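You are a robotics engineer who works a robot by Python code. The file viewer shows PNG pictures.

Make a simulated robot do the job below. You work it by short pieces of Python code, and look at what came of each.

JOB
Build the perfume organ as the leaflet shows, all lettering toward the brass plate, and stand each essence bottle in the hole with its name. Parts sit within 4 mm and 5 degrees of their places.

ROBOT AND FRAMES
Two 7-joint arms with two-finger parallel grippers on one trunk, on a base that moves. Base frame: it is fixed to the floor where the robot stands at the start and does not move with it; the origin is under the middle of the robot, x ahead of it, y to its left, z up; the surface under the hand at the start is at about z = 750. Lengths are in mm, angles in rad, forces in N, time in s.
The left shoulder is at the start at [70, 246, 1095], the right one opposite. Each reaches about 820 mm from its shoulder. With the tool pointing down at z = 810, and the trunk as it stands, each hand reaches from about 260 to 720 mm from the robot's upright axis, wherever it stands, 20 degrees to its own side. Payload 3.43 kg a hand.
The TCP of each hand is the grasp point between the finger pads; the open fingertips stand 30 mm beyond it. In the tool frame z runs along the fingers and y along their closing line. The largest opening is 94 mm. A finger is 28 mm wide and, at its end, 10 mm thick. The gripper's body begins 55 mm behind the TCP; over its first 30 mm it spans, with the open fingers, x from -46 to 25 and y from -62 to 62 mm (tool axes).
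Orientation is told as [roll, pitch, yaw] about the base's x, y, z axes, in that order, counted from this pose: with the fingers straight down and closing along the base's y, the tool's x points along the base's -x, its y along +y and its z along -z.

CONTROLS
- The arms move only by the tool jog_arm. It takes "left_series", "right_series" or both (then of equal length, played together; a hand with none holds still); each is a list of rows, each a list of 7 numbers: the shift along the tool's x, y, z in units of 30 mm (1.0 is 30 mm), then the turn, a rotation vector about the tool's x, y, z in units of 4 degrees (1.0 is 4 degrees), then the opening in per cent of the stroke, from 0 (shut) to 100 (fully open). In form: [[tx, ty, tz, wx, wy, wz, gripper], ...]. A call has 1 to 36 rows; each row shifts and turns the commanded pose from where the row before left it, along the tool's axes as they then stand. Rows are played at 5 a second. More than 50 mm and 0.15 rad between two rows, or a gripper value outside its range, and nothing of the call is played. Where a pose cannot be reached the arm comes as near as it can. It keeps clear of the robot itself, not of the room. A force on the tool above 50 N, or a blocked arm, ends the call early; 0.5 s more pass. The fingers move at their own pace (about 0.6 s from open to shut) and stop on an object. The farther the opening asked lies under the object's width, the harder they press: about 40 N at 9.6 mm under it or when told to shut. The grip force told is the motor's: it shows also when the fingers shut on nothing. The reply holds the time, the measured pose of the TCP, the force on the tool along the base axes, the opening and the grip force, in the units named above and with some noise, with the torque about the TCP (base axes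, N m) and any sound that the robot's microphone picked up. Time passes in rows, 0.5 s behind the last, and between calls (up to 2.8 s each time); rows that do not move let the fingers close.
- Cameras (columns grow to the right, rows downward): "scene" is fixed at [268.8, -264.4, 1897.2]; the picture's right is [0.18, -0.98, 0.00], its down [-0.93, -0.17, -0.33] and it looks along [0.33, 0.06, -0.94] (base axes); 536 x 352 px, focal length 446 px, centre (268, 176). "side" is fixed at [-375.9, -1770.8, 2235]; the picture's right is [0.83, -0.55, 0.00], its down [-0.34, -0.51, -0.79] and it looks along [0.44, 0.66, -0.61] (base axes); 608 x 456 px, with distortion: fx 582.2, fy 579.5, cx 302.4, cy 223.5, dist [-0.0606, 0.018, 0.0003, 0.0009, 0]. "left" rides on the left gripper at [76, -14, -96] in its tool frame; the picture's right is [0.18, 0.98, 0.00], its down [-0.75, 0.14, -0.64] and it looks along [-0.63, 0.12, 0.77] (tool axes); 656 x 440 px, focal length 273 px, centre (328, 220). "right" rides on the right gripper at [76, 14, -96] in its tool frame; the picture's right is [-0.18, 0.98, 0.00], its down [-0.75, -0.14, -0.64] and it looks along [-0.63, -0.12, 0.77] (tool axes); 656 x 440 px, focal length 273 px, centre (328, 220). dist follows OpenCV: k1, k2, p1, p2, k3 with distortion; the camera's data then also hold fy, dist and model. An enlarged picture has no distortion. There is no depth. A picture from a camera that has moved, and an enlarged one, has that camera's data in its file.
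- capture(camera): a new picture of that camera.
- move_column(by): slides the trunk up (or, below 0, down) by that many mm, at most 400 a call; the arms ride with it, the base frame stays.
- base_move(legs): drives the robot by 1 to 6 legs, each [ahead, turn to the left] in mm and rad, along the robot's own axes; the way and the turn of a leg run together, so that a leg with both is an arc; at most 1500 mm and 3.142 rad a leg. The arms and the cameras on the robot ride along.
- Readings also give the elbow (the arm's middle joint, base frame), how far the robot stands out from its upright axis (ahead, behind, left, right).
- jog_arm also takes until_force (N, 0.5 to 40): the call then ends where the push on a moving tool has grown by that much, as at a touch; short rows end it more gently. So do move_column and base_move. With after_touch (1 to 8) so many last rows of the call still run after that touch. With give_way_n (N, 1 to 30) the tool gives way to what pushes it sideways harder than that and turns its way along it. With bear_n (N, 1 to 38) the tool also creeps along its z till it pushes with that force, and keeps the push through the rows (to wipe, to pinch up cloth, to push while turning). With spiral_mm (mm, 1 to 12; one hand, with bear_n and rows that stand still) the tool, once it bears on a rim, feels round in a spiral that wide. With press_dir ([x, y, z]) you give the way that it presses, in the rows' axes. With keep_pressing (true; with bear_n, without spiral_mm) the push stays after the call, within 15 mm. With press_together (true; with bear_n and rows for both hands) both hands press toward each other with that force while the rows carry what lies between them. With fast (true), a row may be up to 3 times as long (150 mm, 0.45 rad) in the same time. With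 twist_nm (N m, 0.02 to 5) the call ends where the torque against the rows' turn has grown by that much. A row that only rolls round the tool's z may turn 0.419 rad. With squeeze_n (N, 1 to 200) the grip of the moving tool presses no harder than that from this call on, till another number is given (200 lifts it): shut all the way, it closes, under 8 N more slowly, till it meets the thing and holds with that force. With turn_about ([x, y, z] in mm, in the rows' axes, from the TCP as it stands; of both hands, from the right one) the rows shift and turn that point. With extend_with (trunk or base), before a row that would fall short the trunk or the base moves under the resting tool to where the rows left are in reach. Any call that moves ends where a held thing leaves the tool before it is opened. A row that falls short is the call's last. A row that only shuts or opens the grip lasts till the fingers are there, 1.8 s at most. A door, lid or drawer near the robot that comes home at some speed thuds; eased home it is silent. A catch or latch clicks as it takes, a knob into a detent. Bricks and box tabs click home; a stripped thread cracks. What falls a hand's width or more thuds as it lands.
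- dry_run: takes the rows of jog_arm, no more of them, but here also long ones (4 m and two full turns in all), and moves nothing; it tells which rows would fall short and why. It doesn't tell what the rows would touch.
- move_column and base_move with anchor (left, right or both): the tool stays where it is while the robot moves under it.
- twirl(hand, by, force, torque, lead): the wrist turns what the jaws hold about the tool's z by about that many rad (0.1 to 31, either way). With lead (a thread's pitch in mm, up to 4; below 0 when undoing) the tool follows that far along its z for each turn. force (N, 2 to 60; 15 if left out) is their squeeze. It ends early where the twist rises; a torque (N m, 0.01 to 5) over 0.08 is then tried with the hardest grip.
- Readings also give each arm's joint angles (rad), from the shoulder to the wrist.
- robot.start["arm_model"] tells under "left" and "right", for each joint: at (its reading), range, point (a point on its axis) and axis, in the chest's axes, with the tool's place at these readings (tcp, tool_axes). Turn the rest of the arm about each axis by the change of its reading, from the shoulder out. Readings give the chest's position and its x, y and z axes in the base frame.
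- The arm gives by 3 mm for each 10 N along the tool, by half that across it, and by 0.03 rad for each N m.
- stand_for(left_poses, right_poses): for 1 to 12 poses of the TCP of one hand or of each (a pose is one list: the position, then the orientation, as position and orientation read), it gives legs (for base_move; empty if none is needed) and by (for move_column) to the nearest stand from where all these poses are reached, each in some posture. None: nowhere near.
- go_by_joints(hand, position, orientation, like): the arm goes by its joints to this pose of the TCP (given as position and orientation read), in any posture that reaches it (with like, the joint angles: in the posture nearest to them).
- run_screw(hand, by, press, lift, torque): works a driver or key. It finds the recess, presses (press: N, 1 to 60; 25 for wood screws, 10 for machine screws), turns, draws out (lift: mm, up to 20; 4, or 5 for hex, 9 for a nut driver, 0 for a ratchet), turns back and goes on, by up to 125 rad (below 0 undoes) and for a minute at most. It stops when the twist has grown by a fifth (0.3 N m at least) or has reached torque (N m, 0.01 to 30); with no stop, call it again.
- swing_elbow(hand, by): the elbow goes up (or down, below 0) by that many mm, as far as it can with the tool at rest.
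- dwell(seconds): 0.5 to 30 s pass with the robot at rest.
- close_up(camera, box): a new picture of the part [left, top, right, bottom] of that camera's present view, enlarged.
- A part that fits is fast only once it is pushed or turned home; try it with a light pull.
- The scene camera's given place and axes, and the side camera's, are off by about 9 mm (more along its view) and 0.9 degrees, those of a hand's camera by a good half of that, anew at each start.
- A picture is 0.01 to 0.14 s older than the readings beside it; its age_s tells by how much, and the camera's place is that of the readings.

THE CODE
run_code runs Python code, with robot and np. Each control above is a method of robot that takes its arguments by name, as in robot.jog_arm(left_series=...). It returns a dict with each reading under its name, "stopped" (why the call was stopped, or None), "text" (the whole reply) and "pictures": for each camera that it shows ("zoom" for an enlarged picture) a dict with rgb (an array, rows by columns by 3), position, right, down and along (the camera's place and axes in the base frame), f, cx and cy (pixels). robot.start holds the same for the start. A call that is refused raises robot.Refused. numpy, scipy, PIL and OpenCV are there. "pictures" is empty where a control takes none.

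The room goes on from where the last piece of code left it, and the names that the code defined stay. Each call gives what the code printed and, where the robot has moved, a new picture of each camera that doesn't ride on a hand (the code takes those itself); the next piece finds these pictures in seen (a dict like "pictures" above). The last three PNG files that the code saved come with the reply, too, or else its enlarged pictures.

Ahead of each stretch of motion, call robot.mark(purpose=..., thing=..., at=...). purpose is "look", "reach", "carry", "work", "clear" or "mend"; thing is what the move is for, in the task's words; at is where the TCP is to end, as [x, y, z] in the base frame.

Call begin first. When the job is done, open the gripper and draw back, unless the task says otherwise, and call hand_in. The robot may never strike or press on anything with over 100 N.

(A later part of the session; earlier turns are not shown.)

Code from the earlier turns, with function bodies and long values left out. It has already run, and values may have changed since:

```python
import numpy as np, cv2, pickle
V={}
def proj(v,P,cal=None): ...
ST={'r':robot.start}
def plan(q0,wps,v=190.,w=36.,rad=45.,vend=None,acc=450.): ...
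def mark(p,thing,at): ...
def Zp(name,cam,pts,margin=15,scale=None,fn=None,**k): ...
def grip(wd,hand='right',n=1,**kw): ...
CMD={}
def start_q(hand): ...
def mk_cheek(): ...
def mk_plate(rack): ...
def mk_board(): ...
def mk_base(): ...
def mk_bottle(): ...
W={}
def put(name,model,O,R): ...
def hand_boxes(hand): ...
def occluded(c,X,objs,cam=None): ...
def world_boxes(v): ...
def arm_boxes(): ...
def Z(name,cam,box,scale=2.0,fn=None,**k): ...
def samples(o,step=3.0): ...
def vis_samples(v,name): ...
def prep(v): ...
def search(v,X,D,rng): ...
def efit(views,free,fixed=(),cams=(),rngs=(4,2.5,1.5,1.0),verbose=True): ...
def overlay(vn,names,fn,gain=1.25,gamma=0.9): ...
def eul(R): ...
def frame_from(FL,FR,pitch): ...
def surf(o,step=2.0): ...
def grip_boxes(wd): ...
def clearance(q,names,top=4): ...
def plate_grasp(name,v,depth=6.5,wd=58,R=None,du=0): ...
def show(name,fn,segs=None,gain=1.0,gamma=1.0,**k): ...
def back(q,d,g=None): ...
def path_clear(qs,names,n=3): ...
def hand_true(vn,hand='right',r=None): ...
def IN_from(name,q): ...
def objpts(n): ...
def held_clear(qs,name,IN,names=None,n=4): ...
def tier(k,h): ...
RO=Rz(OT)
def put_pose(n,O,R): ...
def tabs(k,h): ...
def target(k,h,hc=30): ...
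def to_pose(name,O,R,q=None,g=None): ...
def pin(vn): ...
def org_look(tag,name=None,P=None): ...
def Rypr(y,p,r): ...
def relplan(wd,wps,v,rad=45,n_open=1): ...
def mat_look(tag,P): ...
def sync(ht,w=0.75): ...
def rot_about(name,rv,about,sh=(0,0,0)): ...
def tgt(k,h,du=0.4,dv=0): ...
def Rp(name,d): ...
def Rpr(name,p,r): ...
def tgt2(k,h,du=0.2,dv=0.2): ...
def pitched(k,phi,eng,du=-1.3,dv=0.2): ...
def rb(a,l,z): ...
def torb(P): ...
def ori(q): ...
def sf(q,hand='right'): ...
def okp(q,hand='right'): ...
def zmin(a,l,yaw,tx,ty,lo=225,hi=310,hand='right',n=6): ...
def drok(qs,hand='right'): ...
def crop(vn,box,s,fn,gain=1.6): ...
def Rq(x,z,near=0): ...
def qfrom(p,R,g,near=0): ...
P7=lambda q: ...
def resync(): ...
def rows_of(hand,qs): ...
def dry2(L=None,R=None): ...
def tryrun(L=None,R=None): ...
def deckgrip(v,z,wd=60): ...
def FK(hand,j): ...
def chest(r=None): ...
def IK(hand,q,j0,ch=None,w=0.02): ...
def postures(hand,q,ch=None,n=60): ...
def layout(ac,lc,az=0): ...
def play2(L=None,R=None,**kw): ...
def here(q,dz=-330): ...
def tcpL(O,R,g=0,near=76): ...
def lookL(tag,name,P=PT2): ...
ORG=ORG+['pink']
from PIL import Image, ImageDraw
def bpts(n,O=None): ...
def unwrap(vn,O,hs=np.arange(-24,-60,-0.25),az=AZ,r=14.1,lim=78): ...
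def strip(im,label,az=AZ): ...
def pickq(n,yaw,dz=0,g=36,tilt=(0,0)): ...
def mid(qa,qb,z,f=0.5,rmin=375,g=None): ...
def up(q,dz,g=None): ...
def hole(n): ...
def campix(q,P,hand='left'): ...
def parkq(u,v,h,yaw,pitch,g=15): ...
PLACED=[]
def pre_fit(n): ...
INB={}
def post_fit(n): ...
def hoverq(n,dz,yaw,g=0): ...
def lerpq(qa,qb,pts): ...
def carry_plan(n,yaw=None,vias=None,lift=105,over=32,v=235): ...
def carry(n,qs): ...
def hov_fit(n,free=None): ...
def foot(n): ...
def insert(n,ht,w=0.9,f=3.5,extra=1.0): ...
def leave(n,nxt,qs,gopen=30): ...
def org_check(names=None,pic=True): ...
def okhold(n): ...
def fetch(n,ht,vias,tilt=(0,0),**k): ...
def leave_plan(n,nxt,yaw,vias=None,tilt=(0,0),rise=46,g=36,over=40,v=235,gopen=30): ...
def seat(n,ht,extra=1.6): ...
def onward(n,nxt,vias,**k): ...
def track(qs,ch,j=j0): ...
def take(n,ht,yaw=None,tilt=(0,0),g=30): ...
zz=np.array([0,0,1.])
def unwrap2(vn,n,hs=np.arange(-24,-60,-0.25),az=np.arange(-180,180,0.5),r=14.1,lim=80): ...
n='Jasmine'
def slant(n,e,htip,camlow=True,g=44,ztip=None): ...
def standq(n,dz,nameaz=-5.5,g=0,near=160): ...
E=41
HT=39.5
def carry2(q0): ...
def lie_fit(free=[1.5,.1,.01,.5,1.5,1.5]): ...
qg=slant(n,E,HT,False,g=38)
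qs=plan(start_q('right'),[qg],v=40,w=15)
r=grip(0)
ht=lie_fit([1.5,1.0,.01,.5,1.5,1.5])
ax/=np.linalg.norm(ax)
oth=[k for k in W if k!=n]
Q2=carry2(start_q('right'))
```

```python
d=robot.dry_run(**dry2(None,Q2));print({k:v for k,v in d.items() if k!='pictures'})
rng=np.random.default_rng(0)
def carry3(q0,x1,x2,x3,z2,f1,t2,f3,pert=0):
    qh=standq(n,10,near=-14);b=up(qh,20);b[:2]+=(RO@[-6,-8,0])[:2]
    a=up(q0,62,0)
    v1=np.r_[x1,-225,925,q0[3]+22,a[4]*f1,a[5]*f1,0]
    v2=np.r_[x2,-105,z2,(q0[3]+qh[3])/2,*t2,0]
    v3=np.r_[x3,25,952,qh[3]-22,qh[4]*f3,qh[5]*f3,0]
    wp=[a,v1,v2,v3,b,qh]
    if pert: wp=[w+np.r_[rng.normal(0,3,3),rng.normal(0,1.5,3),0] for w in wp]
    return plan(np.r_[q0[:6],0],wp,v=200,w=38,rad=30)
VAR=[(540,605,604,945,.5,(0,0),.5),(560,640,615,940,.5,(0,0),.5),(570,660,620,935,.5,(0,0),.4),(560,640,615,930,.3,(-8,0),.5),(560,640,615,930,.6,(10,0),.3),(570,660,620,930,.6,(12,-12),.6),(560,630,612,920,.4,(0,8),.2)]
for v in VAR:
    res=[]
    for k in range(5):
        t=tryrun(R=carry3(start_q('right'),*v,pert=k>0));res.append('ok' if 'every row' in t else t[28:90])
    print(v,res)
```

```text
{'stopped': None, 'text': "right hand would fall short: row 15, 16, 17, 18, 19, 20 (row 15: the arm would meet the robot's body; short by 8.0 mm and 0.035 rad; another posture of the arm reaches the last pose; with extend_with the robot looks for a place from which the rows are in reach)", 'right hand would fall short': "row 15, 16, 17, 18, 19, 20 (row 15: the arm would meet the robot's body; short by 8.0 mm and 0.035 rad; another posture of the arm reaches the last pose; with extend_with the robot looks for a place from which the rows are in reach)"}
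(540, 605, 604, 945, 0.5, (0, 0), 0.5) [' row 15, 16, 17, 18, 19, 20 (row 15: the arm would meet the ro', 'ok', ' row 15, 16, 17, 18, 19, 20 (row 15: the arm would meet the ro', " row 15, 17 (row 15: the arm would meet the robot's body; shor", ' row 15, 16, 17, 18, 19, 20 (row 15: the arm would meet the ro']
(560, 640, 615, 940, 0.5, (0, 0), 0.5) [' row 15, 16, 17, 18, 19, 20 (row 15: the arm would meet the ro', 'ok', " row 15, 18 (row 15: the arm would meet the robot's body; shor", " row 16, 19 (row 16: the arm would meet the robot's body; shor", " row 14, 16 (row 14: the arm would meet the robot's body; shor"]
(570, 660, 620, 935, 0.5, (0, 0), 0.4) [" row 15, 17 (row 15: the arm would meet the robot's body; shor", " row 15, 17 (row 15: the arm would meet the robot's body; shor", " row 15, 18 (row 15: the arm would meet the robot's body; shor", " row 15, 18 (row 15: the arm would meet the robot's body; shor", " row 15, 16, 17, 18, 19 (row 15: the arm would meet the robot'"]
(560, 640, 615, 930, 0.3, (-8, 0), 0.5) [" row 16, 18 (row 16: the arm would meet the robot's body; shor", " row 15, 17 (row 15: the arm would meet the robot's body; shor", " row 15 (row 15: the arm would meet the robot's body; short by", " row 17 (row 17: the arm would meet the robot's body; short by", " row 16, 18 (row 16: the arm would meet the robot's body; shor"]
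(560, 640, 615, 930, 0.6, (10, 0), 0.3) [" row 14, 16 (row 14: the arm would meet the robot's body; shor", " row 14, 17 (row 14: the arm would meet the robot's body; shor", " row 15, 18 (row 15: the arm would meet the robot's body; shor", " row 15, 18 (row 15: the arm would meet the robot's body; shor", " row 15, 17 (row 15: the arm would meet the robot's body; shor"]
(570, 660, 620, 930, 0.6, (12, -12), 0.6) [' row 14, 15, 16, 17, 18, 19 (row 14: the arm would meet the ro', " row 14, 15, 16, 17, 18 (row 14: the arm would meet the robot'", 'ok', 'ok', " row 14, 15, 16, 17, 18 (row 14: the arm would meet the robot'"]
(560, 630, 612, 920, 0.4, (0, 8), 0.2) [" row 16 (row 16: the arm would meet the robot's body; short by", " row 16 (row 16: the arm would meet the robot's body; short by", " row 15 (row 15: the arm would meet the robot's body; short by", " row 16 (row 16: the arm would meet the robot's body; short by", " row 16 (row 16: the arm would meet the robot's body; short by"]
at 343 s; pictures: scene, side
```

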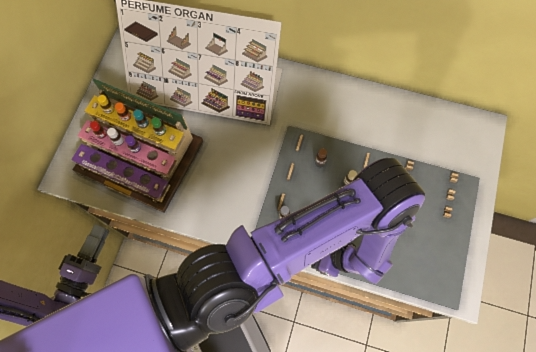

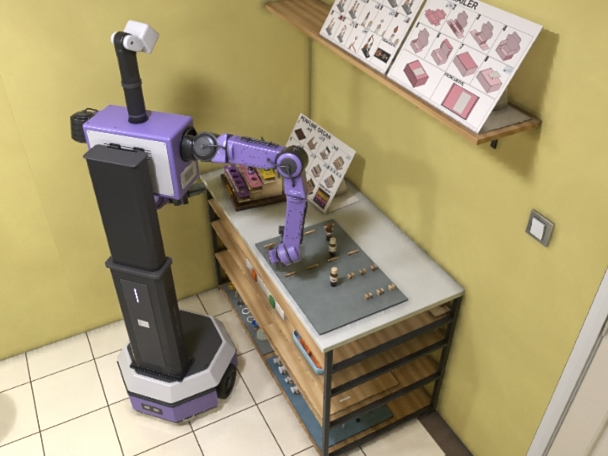

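```python
import time
def carry4(q0,p,pert=0,w=38):
    qh=standq(n,10,near=-14);b=up(qh,20);b[:2]+=(RO@[-6,-8,0])[:2]
    a=up(q0,62,0)
    v1=np.r_[p['x1'],-225,925,q0[3]+22,a[4]*.5,a[5]*.5,0]
    v2=np.r_[p['x2'],-105,p['z2'],p['yaw2'],*p['t2'],0]
    v3=np.r_[p['x3'],p['y3'],p['z3'],p['yaw3'],*p['t3'],0]
    wp=[a,v1,v2,v3,b,qh]
    if pert: wp=[w_+np.r_[rng.normal(0,3,3),rng.normal(0,1.5,3),0] for w_ in wp]
    return plan(np.r_[q0[:6],0],wp,v=200,w=w,rad=25)
base=dict(x1=555,x2=625,z2=945,yaw2=-55,t2=(0,0),x3=610,y3=70,z3=965,yaw3=-20,t3=(0,0))
VS=[{},dict(t3=(-10,-10)),dict(t2=(-10,0),t3=(-20,-10)),dict(t2=(-15,0),t3=(-25,-20),y3=40),dict(t2=(10,-5),t3=(15,-20),y3=50),dict(t2=(20,-10),t3=(15,-30),x2=680,x3=625,y3=30),dict(t2=(0,10),t3=(-15,0))]
t0=time.time()
for dv in VS:
    res=[]
    for k in range(4):
        Q=carry4(start_q('right'),{**base,**dv},pert=k>0)
        t=tryrun(R=Q);res.append('ok' if 'every row' in t else t[29:100])
    print(dv,len(Q),res)
print(time.time()-t0)
```

```text
{} 23 ["row 17 (row 17: the arm would meet the robot's body; short by 9.0 mm an", "row 17 (row 17: the arm would meet the robot's body; short by 7.0 mm an", "row 17, 22, 23 (row 17: the arm would meet the robot's body; short by 8", "row 17, 23 (row 17: the arm would meet the robot's body; short by 4.0 m"]
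{'t3': (-10, -10)} 22 ["row 14 (row 14: the arm would meet the robot's body; short by 7.0 mm an", "row 14 (row 14: the arm would meet the robot's body; short by 8.0 mm an", "row 14 (row 14: the arm would meet the robot's body; short by 9.0 mm an", "row 14, 21, 22 (row 14: the arm would meet the robot's body; short by 2"]
{'t2': (-10, 0), 't3': (-20, -10)} 24 ["row 13 (row 13: the arm would meet the robot's body; short by 5.0 mm an", "row 13, 23, 24 (row 13: the arm would meet the robot's body; short by 5", "row 13, 22, 23 (row 13: the arm would meet the robot's body; short by 4", "row 14, 23, 24 (row 14: the arm would meet the robot's body; short by 2"]
{'t2': (-15, 0), 't3': (-25, -20), 'y3': 40} 23 ["row 13, 23 (row 13: the arm would meet the robot's body; short by 8.0 m", "row 14, 23 (row 14: the arm would meet the robot's body; short by 22.0 ", "row 14, 23, 24 (row 14: the arm would meet the robot's body; short by 1", "row 14 (row 14: the arm would meet the robot's body; short by 25.0 mm a"]
{'t2': (10, -5), 't3': (15, -20), 'y3': 50} 21 ['ok', "row 16, 17, 18, 19, 20, 21 (row 16: the arm would meet the robot's body", "row 15, 16, 17, 18, 19, 20 (row 15: the arm would meet the robot's body", 'ok']
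{'t2': (20, -10), 't3': (15, -30), 'x2': 680, 'x3': 625, 'y3': 30} 22 ['ok', 'ok', 'ok', 'ok']
{'t2': (0, 10), 't3': (-15, 0)} 23 ["row 16, 23, 24 (row 16: the arm would meet the robot's body; short by 2", "row 15, 23 (row 15: the arm would meet the robot's body; short by 12.0 ", "row 16, 23, 24 (row 16: the arm would meet the robot's body; short by 3", "row 15, 22, 23 (row 15: the arm would meet the robot's body; short by 2"]
20.77899932861328
at 343 s; pictures: scene, side
```

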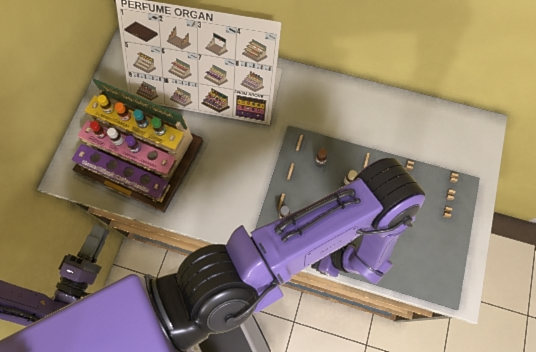

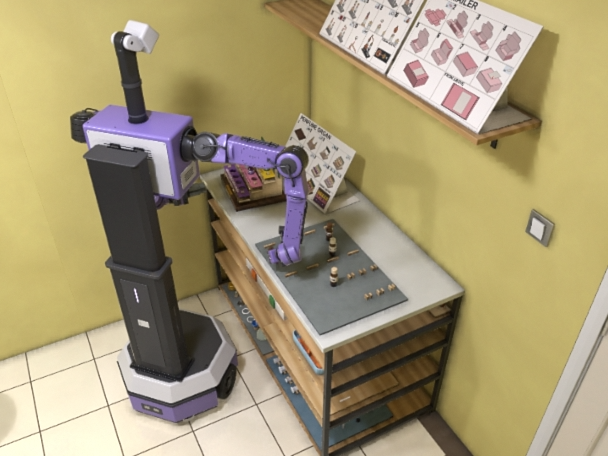

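```python
pv={**base,'t2':(20,-10),'t3':(15,-30),'x2':675,'x3':622,'y3':30,'x1':560,'z3':958}
Q2=carry4(start_q('right'),pv)
print(np.array(Q2).round(0)[:,:6]);print(path_clear(Q2,oth,4),held_clear(Q2,n,INB[n],n=8))
qe=standq(n,-27.4,g=35,near=-14)
qo=up(back(qe,25),25);qo2=up(back(qe,25),60)
qs_=pickq('Sandal',20,28)
lv=[qo,qo2,np.r_[622,30,958,-5,15,-30,36],np.r_[660,-130,940,5,15,-10,36],np.r_[625,-330,925,12,5,0,36],up(qs_,30),qs_]
for k in range(5):
    Q=carry4(start_q('right'),pv,pert=k>0)
    print(tryrun(R=list(Q)+[qe]+lv)[:200])
T=track(list(Q2)+[qe],chest(),np.array(ST['r']['right_joint angles']));print(T[::2].round(2))
```

```text
[[ 485. -307.  801. -100.   48.   -9.]
 [ 485. -307.  827. -100.   48.   -9.]
 [ 494. -297.  861.  -98.   45.   -8.]
 [ 511. -278.  879.  -93.   40.   -7.]
 [ 528. -260.  895.  -88.   34.   -6.]
 [ 545. -241.  911.  -83.   29.   -5.]
 [ 567. -217.  925.  -77.   24.   -5.]
 [ 594. -189.  931.  -71.   23.   -6.]
 [ 622. -161.  936.  -66.   22.   -7.]
 [ 649. -132.  940.  -60.   21.   -9.]
 [ 669. -103.  945.  -54.   20.  -11.]
 [ 664.  -77.  948.  -48.   19.  -14.]
 [ 654.  -52.  950.  -41.   18.  -18.]
 [ 644.  -27.  953.  -35.   17.  -22.]
 [ 634.   -2.  955.  -28.   16.  -25.]
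 [ 625.   24.  957.  -22.   14.  -29.]
 [ 619.   50.  956.  -18.    9.  -33.]
 [ 616.   73.  954.  -15.    3.  -36.]
 [ 613.   96.  951.  -13.   -3.  -39.]
 [ 616.  115.  938.  -11.   -7.  -40.]
 [ 619.  118.  930.  -11.   -7.  -40.]]
[((27.9, 'yellow', 'tip-'), 20), ((29.4, 'Musk', 'tip+'), 4), ((33.5, 'Lavender', 'tip+'), 19), ((37.0, 'Musk', 'tip+'), 3)] [(5.8, 'yellow', 15), (9.9, 'pink', 20), (12.9, 'S3', 20), (20.5, 'CR', 20), (22.1, 'Lavender', 20), (22.9, 'Musk', 4), (30.4, 'Lime', 20), (36.2, 'S2', 20)]
every row is in reach
every row is in reach
every row is in reach
every row is in reach
every row is in reach
[[   2.59    1.45   -1.23    1.74    1.34   -1.16    0.09    0.    508.56 -396.48 1253.59]
 [   2.61    1.2    -1.29    1.98    1.43   -1.17    0.01    0.    529.99 -365.74 1317.19]
 [   2.62    0.92   -1.16    2.21    1.49   -0.87   -0.21    0.    539.95 -315.51 1381.35]
 [   2.63    0.66   -0.95    2.33    1.53   -0.6    -0.31    0.    535.1  -256.16 1431.16]
 [   2.6     0.58   -0.7     2.28    1.56   -0.44   -0.39    0.    536.05 -227.19 1440.55]
 [   2.53    0.5    -0.48    2.19    1.63   -0.31   -0.52    0.    540.39 -192.93 1441.8 ]
 [   2.39    0.08   -0.39    2.29    2.37   -0.56   -0.97    0.    511.31  -68.24 1443.99]
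 [   2.34   -0.31   -0.27    2.35    2.79   -0.68   -1.14    0.    442.29   23.36 1426.76]
 [   2.42   -0.4    -0.11    2.27    2.86   -0.37   -1.43    0.35  406.69   33.7  1435.97]
 [   2.35   -0.4     0.18    2.09    1.26    0.55   -0.27    0.    409.76   46.19 1418.94]
 [   2.22   -0.4     0.19    1.94    1.4     0.7    -0.53    0.    424.7    58.38 1390.94]]
at 343 s; pictures: scene, side
```

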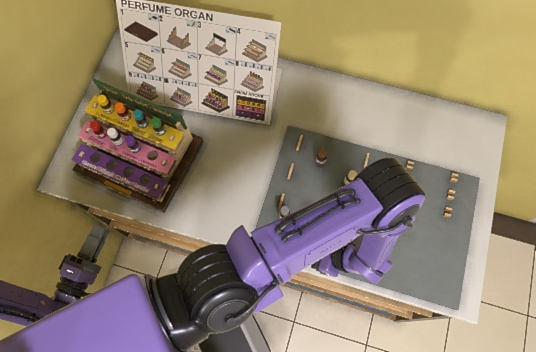

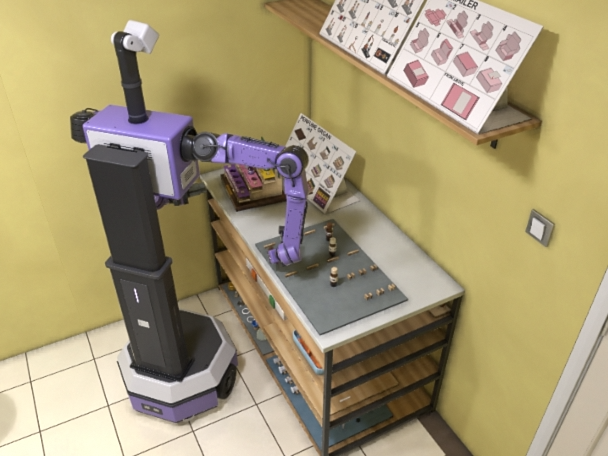

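```python
for pv2 in ({**pv,'x3':604,'y3':25,'z3':972,'z2':950},{**pv,'x3':608,'y3':35,'z3':978,'z2':950,'t3':(14,-31)}):
    Q2=carry4(start_q('right'),pv2)
    print(len(Q2),path_clear(Q2,oth,2),held_clear(Q2[:-2],n,INB[n],n=5))
    print([tryrun(R=list(carry4(start_q('right'),pv2,pert=k>0))+[qe])[:60] for k in range(6)])
```

```text
21 [((27.9, 'yellow', 'tip-'), 20), ((29.4, 'Musk', 'tip+'), 4)] [(19.2, 'yellow', 18), (23.1, 'Musk', 4), (25.9, 'CR', 18), (30.1, 'S3', 18), (31.8, 'pink', 18)]
['every row is in reach', 'every row is in reach', 'every row is in reach', 'every row is in reach', 'every row is in reach', 'every row is in reach']
21 [((27.9, 'yellow', 'tip-'), 20), ((29.4, 'Musk', 'tip+'), 4)] [(18.7, 'yellow', 18), (23.0, 'Musk', 4), (27.2, 'CR', 18), (30.8, 'S3', 18), (33.0, 'pink', 18)]
['every row is in reach', 'every row is in reach', 'every row is in reach', 'every row is in reach', 'every row is in reach', 'every row is in reach']
at 343 s; pictures: scene, side
```

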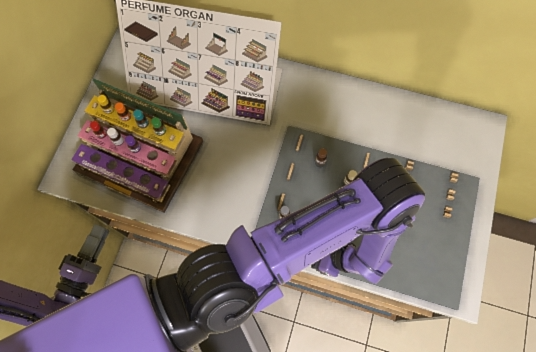

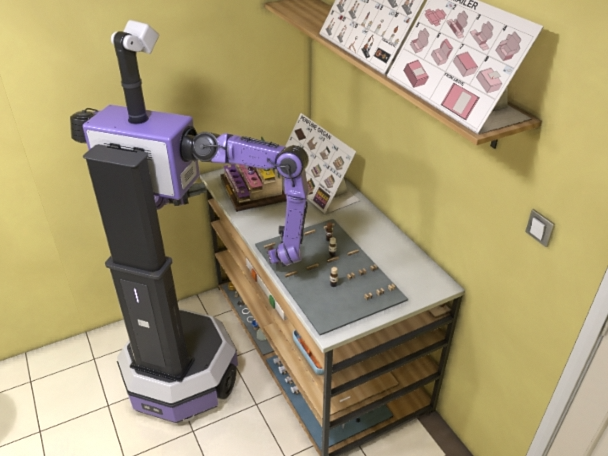

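```python
pv2={**pv,'x3':604,'y3':25,'z3':972,'z2':950}
Q2=carry4(start_q('right'),pv2)
mark('mend','Jasmine bottle',Q2[-1][:3]);r=play2(R=Q2);print(r['stopped'])
if not r['stopped']:
    ht=hov_fit(n,[1.0,1.0,.01,.8,.8,.8])
    overlay('r1',ORG+PLACED+[n],'a.png');overlay('sd1',ORG+PLACED+[n],'b.png');overlay('l1',ORG+PLACED+[n],'c.png')
```

```text
t=348.1 q=[619.3, 116.6, 928.7, -11.14, -7.39, -40.42, 26.0] F=[0.3, 0.0, -0.9] mean=None T=[0.01, 0.03, 0.02] gf=40.1 j=[2.02, 0.15, 0.5, 1.94, 0.84, 1.31, -0.82] el=[551.3, -31.1, 1355.1] stop=
   err [ 0.24 -0.96 -1.32 -0.26  0.04  0.  ]
None
pink moved [-0.02  0.07 -0.01 -0.01  0.08  0.08] sd [0.05 0.09 0.06 0.11 0.12 0.08] {'r1': (167, 68), 'r2': (56, 76), 'l1': (135, 80), 'sd1': (146, 82)}
 cam right [-0.09  0.05  0.02] [1.4 0.9 0.3]
 cam left [-0.08 -0.18 -0.19] [ 1.4  0.7 -0.7]
from hand: foot-hole [1.61 0.31 8.8 ]
Jasmine moved [-0.27 -0.69  0.    1.49  0.48 -0.64] sd [0.25 0.36 0.01 0.33 0.24 0.14] {'r1': (42, 73), 'r2': (14, 92), 'l1': (38, 63), 'sd1': (40, 47)}
fitted: foot-hole [-0.83  0.08  8.17] tilt [ 0.75 -0.34]
ht [620.72 117.49 928.93 -11.09  -7.45 -40.37  26.  ] 
read [619.3  116.6  928.7  -11.14  -7.39 -40.42  26.  ] 
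CMD [619.06 117.56 930.02 -10.88  -7.43 -40.42   0.  ]
at 348 s; pictures: scene, side, a.png, b.png, c.png
```

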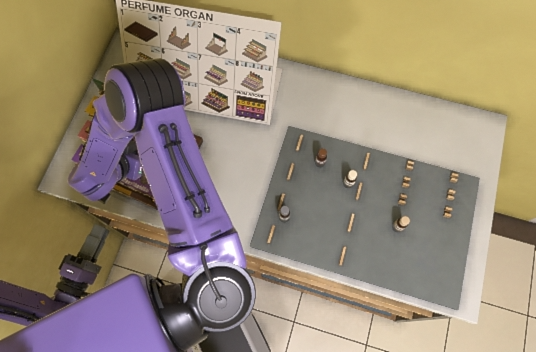

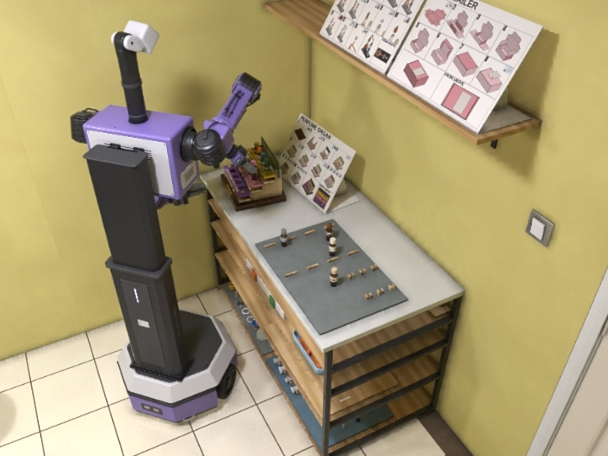

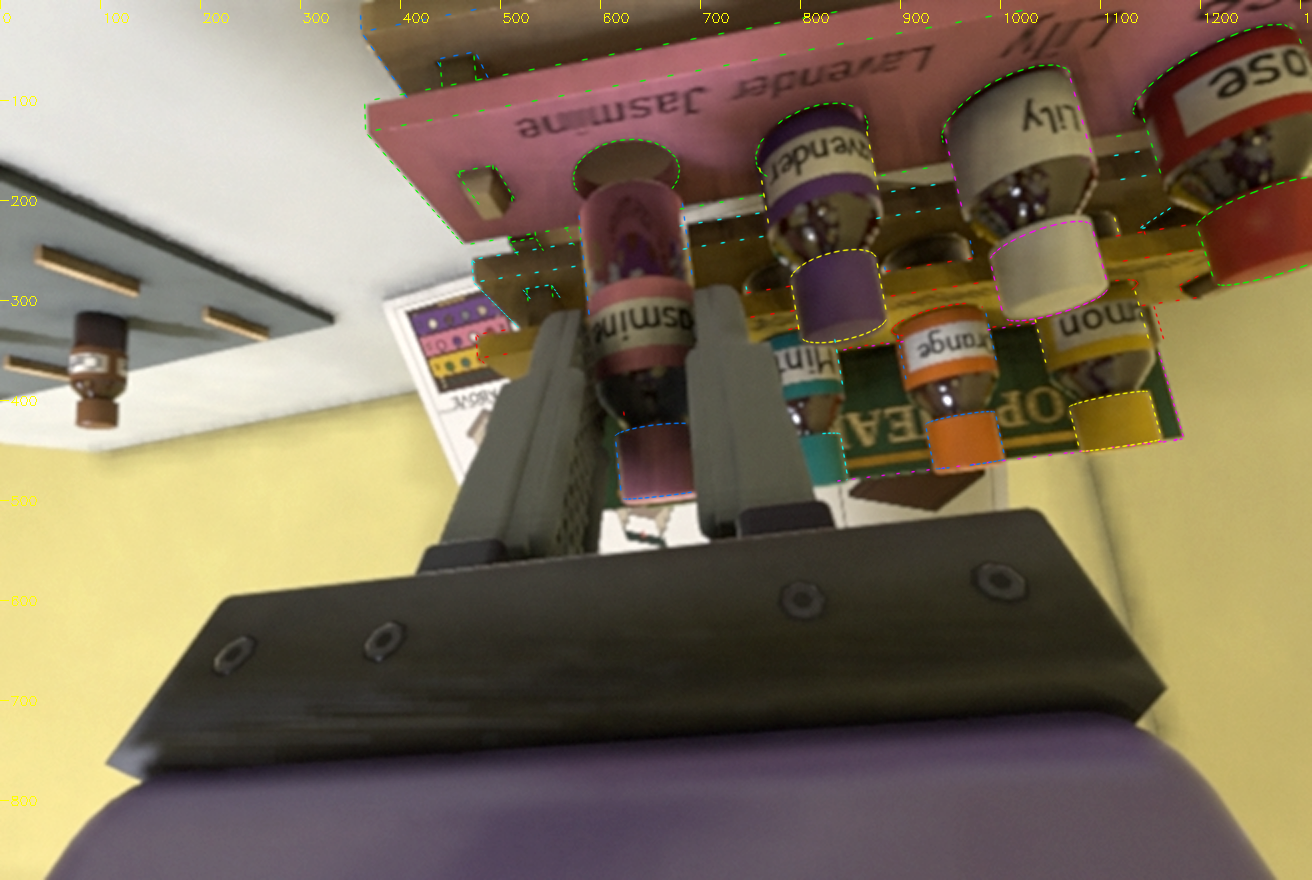

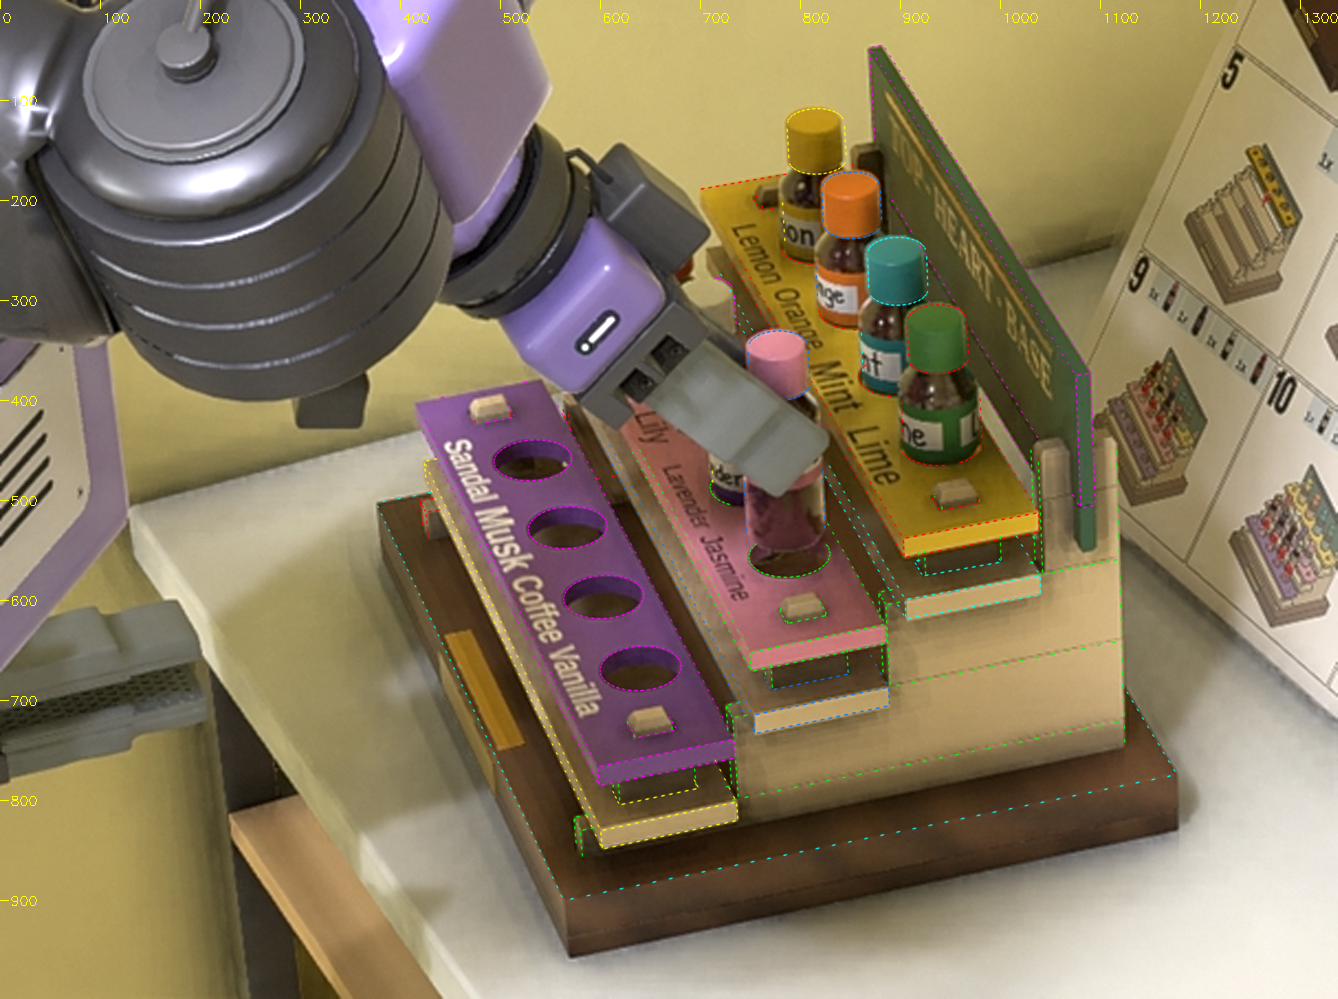

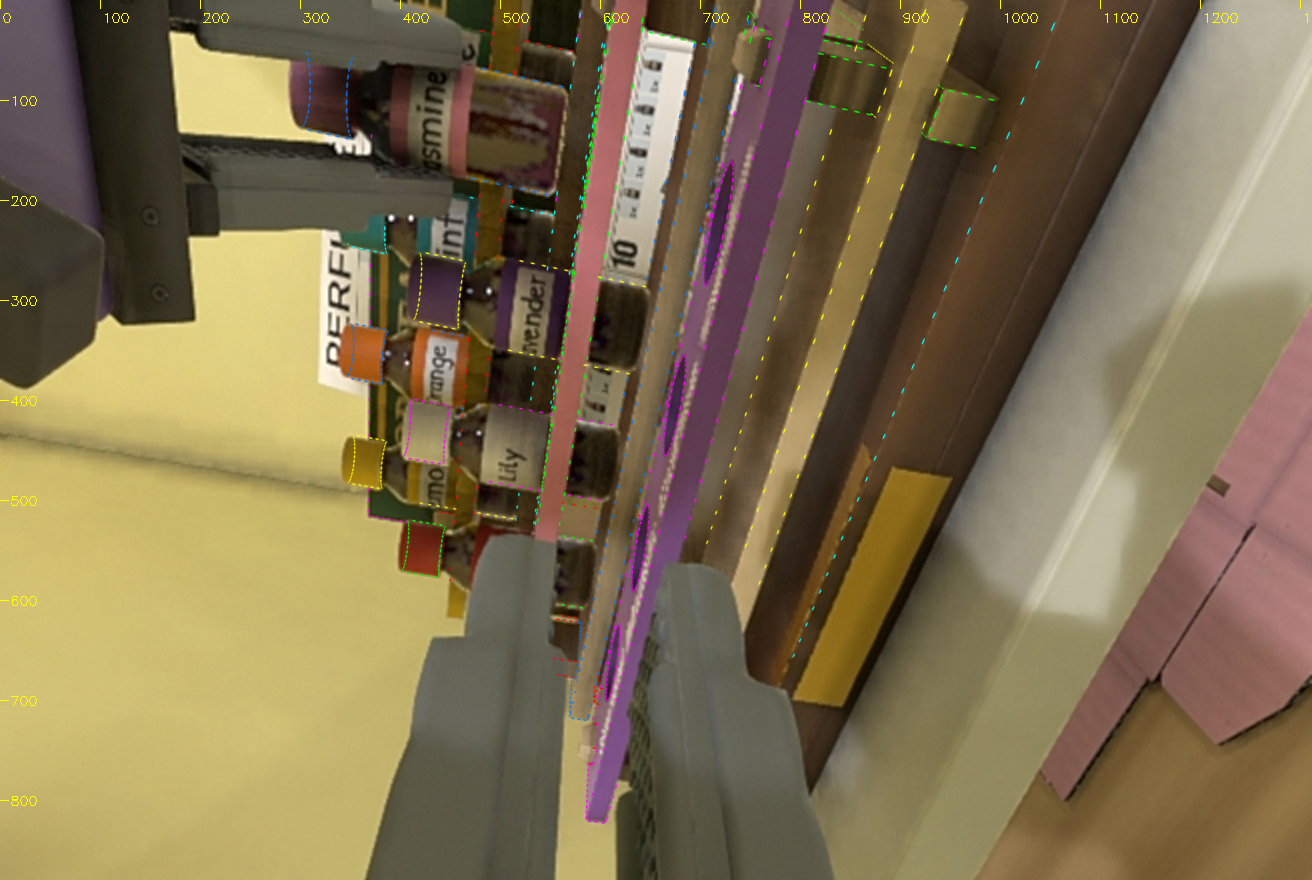

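```python
Pj=np.vstack([bpts(n),hole(n)+[20,0,-12],hole(n)+[-20,0,-12]])
Zp('sd2','side',Pj,2);Z('l2','left',[240,5,350,80],2.0);Z('r3','right',[270,55,370,150],2.0)
def segs_b(n):
    O,R=W[n]['O'],W[n]['R'];a=np.radians(np.arange(0,361,10));S=[]
    for h,r in ((-79.4,14),(-50,14),(-30,14),(0,10.6)):
        Pp=np.c_[r*np.cos(a),r*np.sin(a),np.full(len(a),h)]@R.T+O;S+=list(zip(Pp[:-1],Pp[1:]))
    return S
def ov2(vn,names,fn,n):
    overlay(vn,names,fn);I=Image.open(fn).convert('RGB');d=ImageDraw.Draw(I)
    for a,b in segs_b(n)[::2]:
        uv=np.array(proj(V[vn],np.array([a,b])))[:,:2];d.line([*uv[0],*uv[1]],fill=(255,255,255))
    I.save(fn)
ov2('sd2',ORG+PLACED+[n],'a.png',n);ov2('l2',ORG+PLACED+[n],'b.png',n);ov2('r3',ORG+PLACED+[n],'c.png',n)
```

```text
at 348 s; pictures: a.png, b.png, c.png
```

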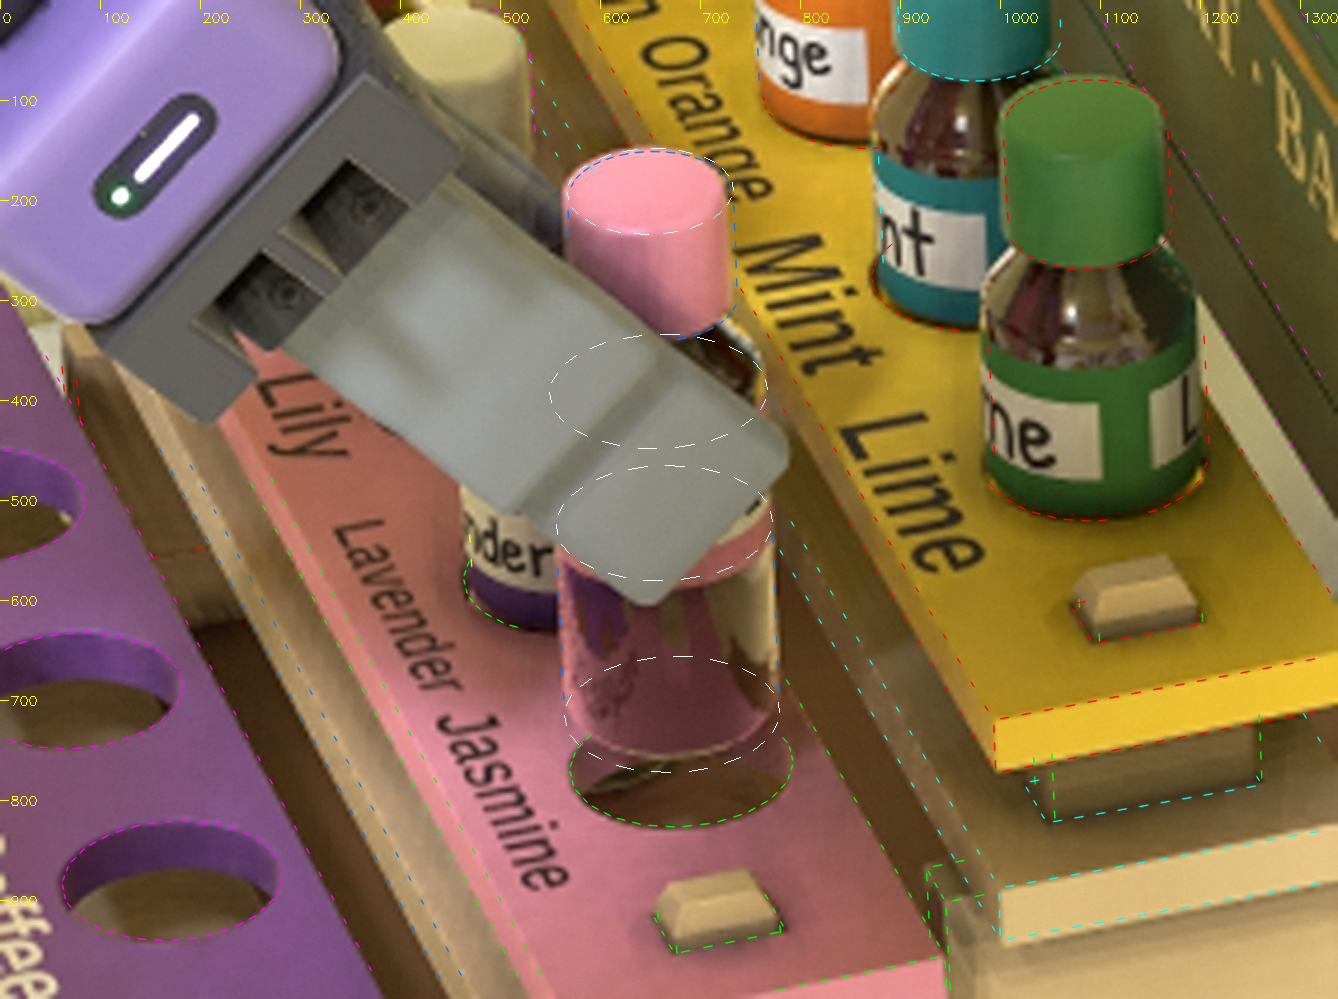

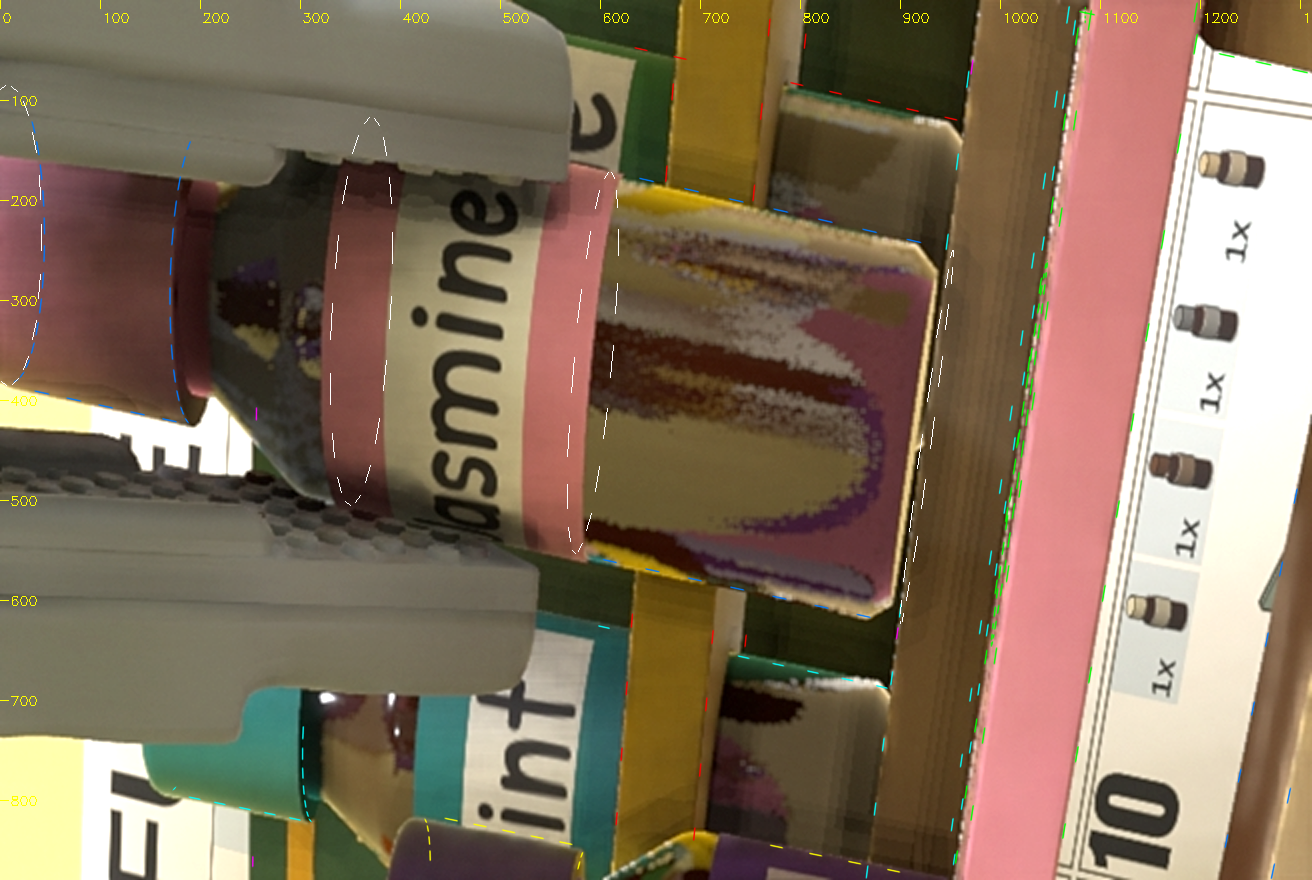

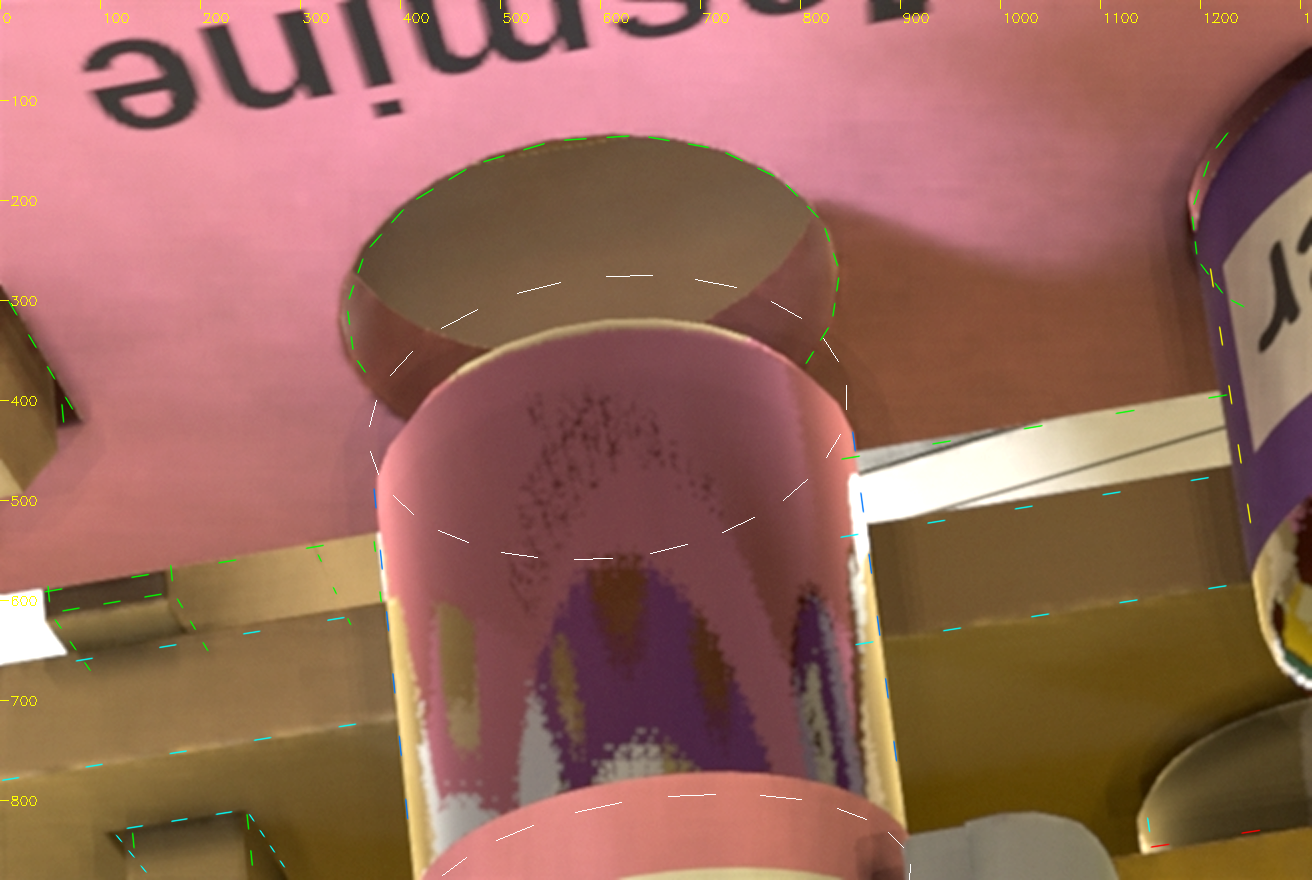

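```python
W[n]['O']=W[n]['O']+RO@[-0.3,0,0]
INB[n]=IN_from(n,ht);sync(ht,0.9)
q1=standq(n,3.0,near=-14);q2=standq(n,-27.9,near=-14)
print(start_q('right'),q1,q2,clearance(np.r_[q2[:6],26],oth,3))
qs=plan(start_q('right'),[q1,q2],v=25,w=10,rad=1.5)
mark('mend','Jasmine bottle',q2[:3])
r=play2(R=qs,until_force=3.5);print('stopped',r['stopped'])
ht=hov_fit(n,[.5,.5,.01,.6,.6,.5])
Zp('sd2','side',Pj,2);Z('l2','left',[240,5,350,80],2.0);Z('r3','right',[270,55,370,150],2.0)
ov2('sd2',ORG+PLACED+[n],'a.png',n);overlay('l1',ORG+PLACED+[n],'b.png');overlay('r1',ORG+PLACED+[n],'c.png')
```

```text
[620.55053838 117.49950298 929.04074852 -11.06888304  -7.44846368 -40.37772111   0.        ] [621.07647099 117.65083581 923.54558928 -10.77693235  -7.77446574 -41.05300116   0.        ] [621.07647099 117.65083581 892.64558928 -10.77693235  -7.77446574 -41.05300116   0.        ] [(3.0, 'pink', 'tip-'), (3.1, 'pink', 'tip+'), (9.7, 'CR', 'tip-')]
t=349.6 q=[620.5, 117.8, 916.8, -10.87, -7.95, -40.89, 26.0] F=[-0.5, 0.5, -1.9] mean=None T=[0.03, 0.12, -0.01] gf=39.8 j=[1.99, 0.13, 0.49, 1.9, 0.83, 1.31, -0.82] el=[551.3, -23.1, 1345.8] stop=stopped in row 5 (right hand): the force on the tool changed by as much as was asked; the commanded pose now lies on the row's line, as far along as t
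   err [0. 0. 0. 0. 0. 0.]
stopped stopped in row 5 (right hand): the force on the tool changed by as much as was asked; the commanded pose now lies on the row's line, as far along as the tool got
pink moved [-0.01 -0.05 -0.    0.3   0.17  0.13] sd [0.05 0.09 0.07 0.12 0.13 0.09] {'r1': (169, 82), 'r2': (69, 81), 'l1': (104, 52), 'sd1': (128, 78)}
 cam left [-0.1  -0.02 -0.25] [1.1 1.  0. ]
 cam right [-0.04  0.03  0.07] [ 1.  -0.2 -0.4]
from hand: foot-hole [ 0.02 -0.18 -4.33]
Jasmine moved [-0.06  0.22  0.    0.09  0.03 -0.  ] sd [0.23 0.3  0.01 0.25 0.22 0.14] {'r1': (41, 82), 'r2': (11, 100), 'l1': (32, 50), 'sd1': (37, 48)}
fitted: foot-hole [ 0.24 -0.12 -4.33] tilt [-0.08  0.1 ]
ht [621.58 117.73 916.41 -10.78  -7.93 -40.87  26.  ] 
read [620.5  117.8  916.8  -10.87  -7.95 -40.89  26.  ] 
CMD [620.5  117.8  916.8  -10.87  -7.95 -40.89  26.  ]
at 350 s; pictures: scene, side, a.png, b.png, c.png
```

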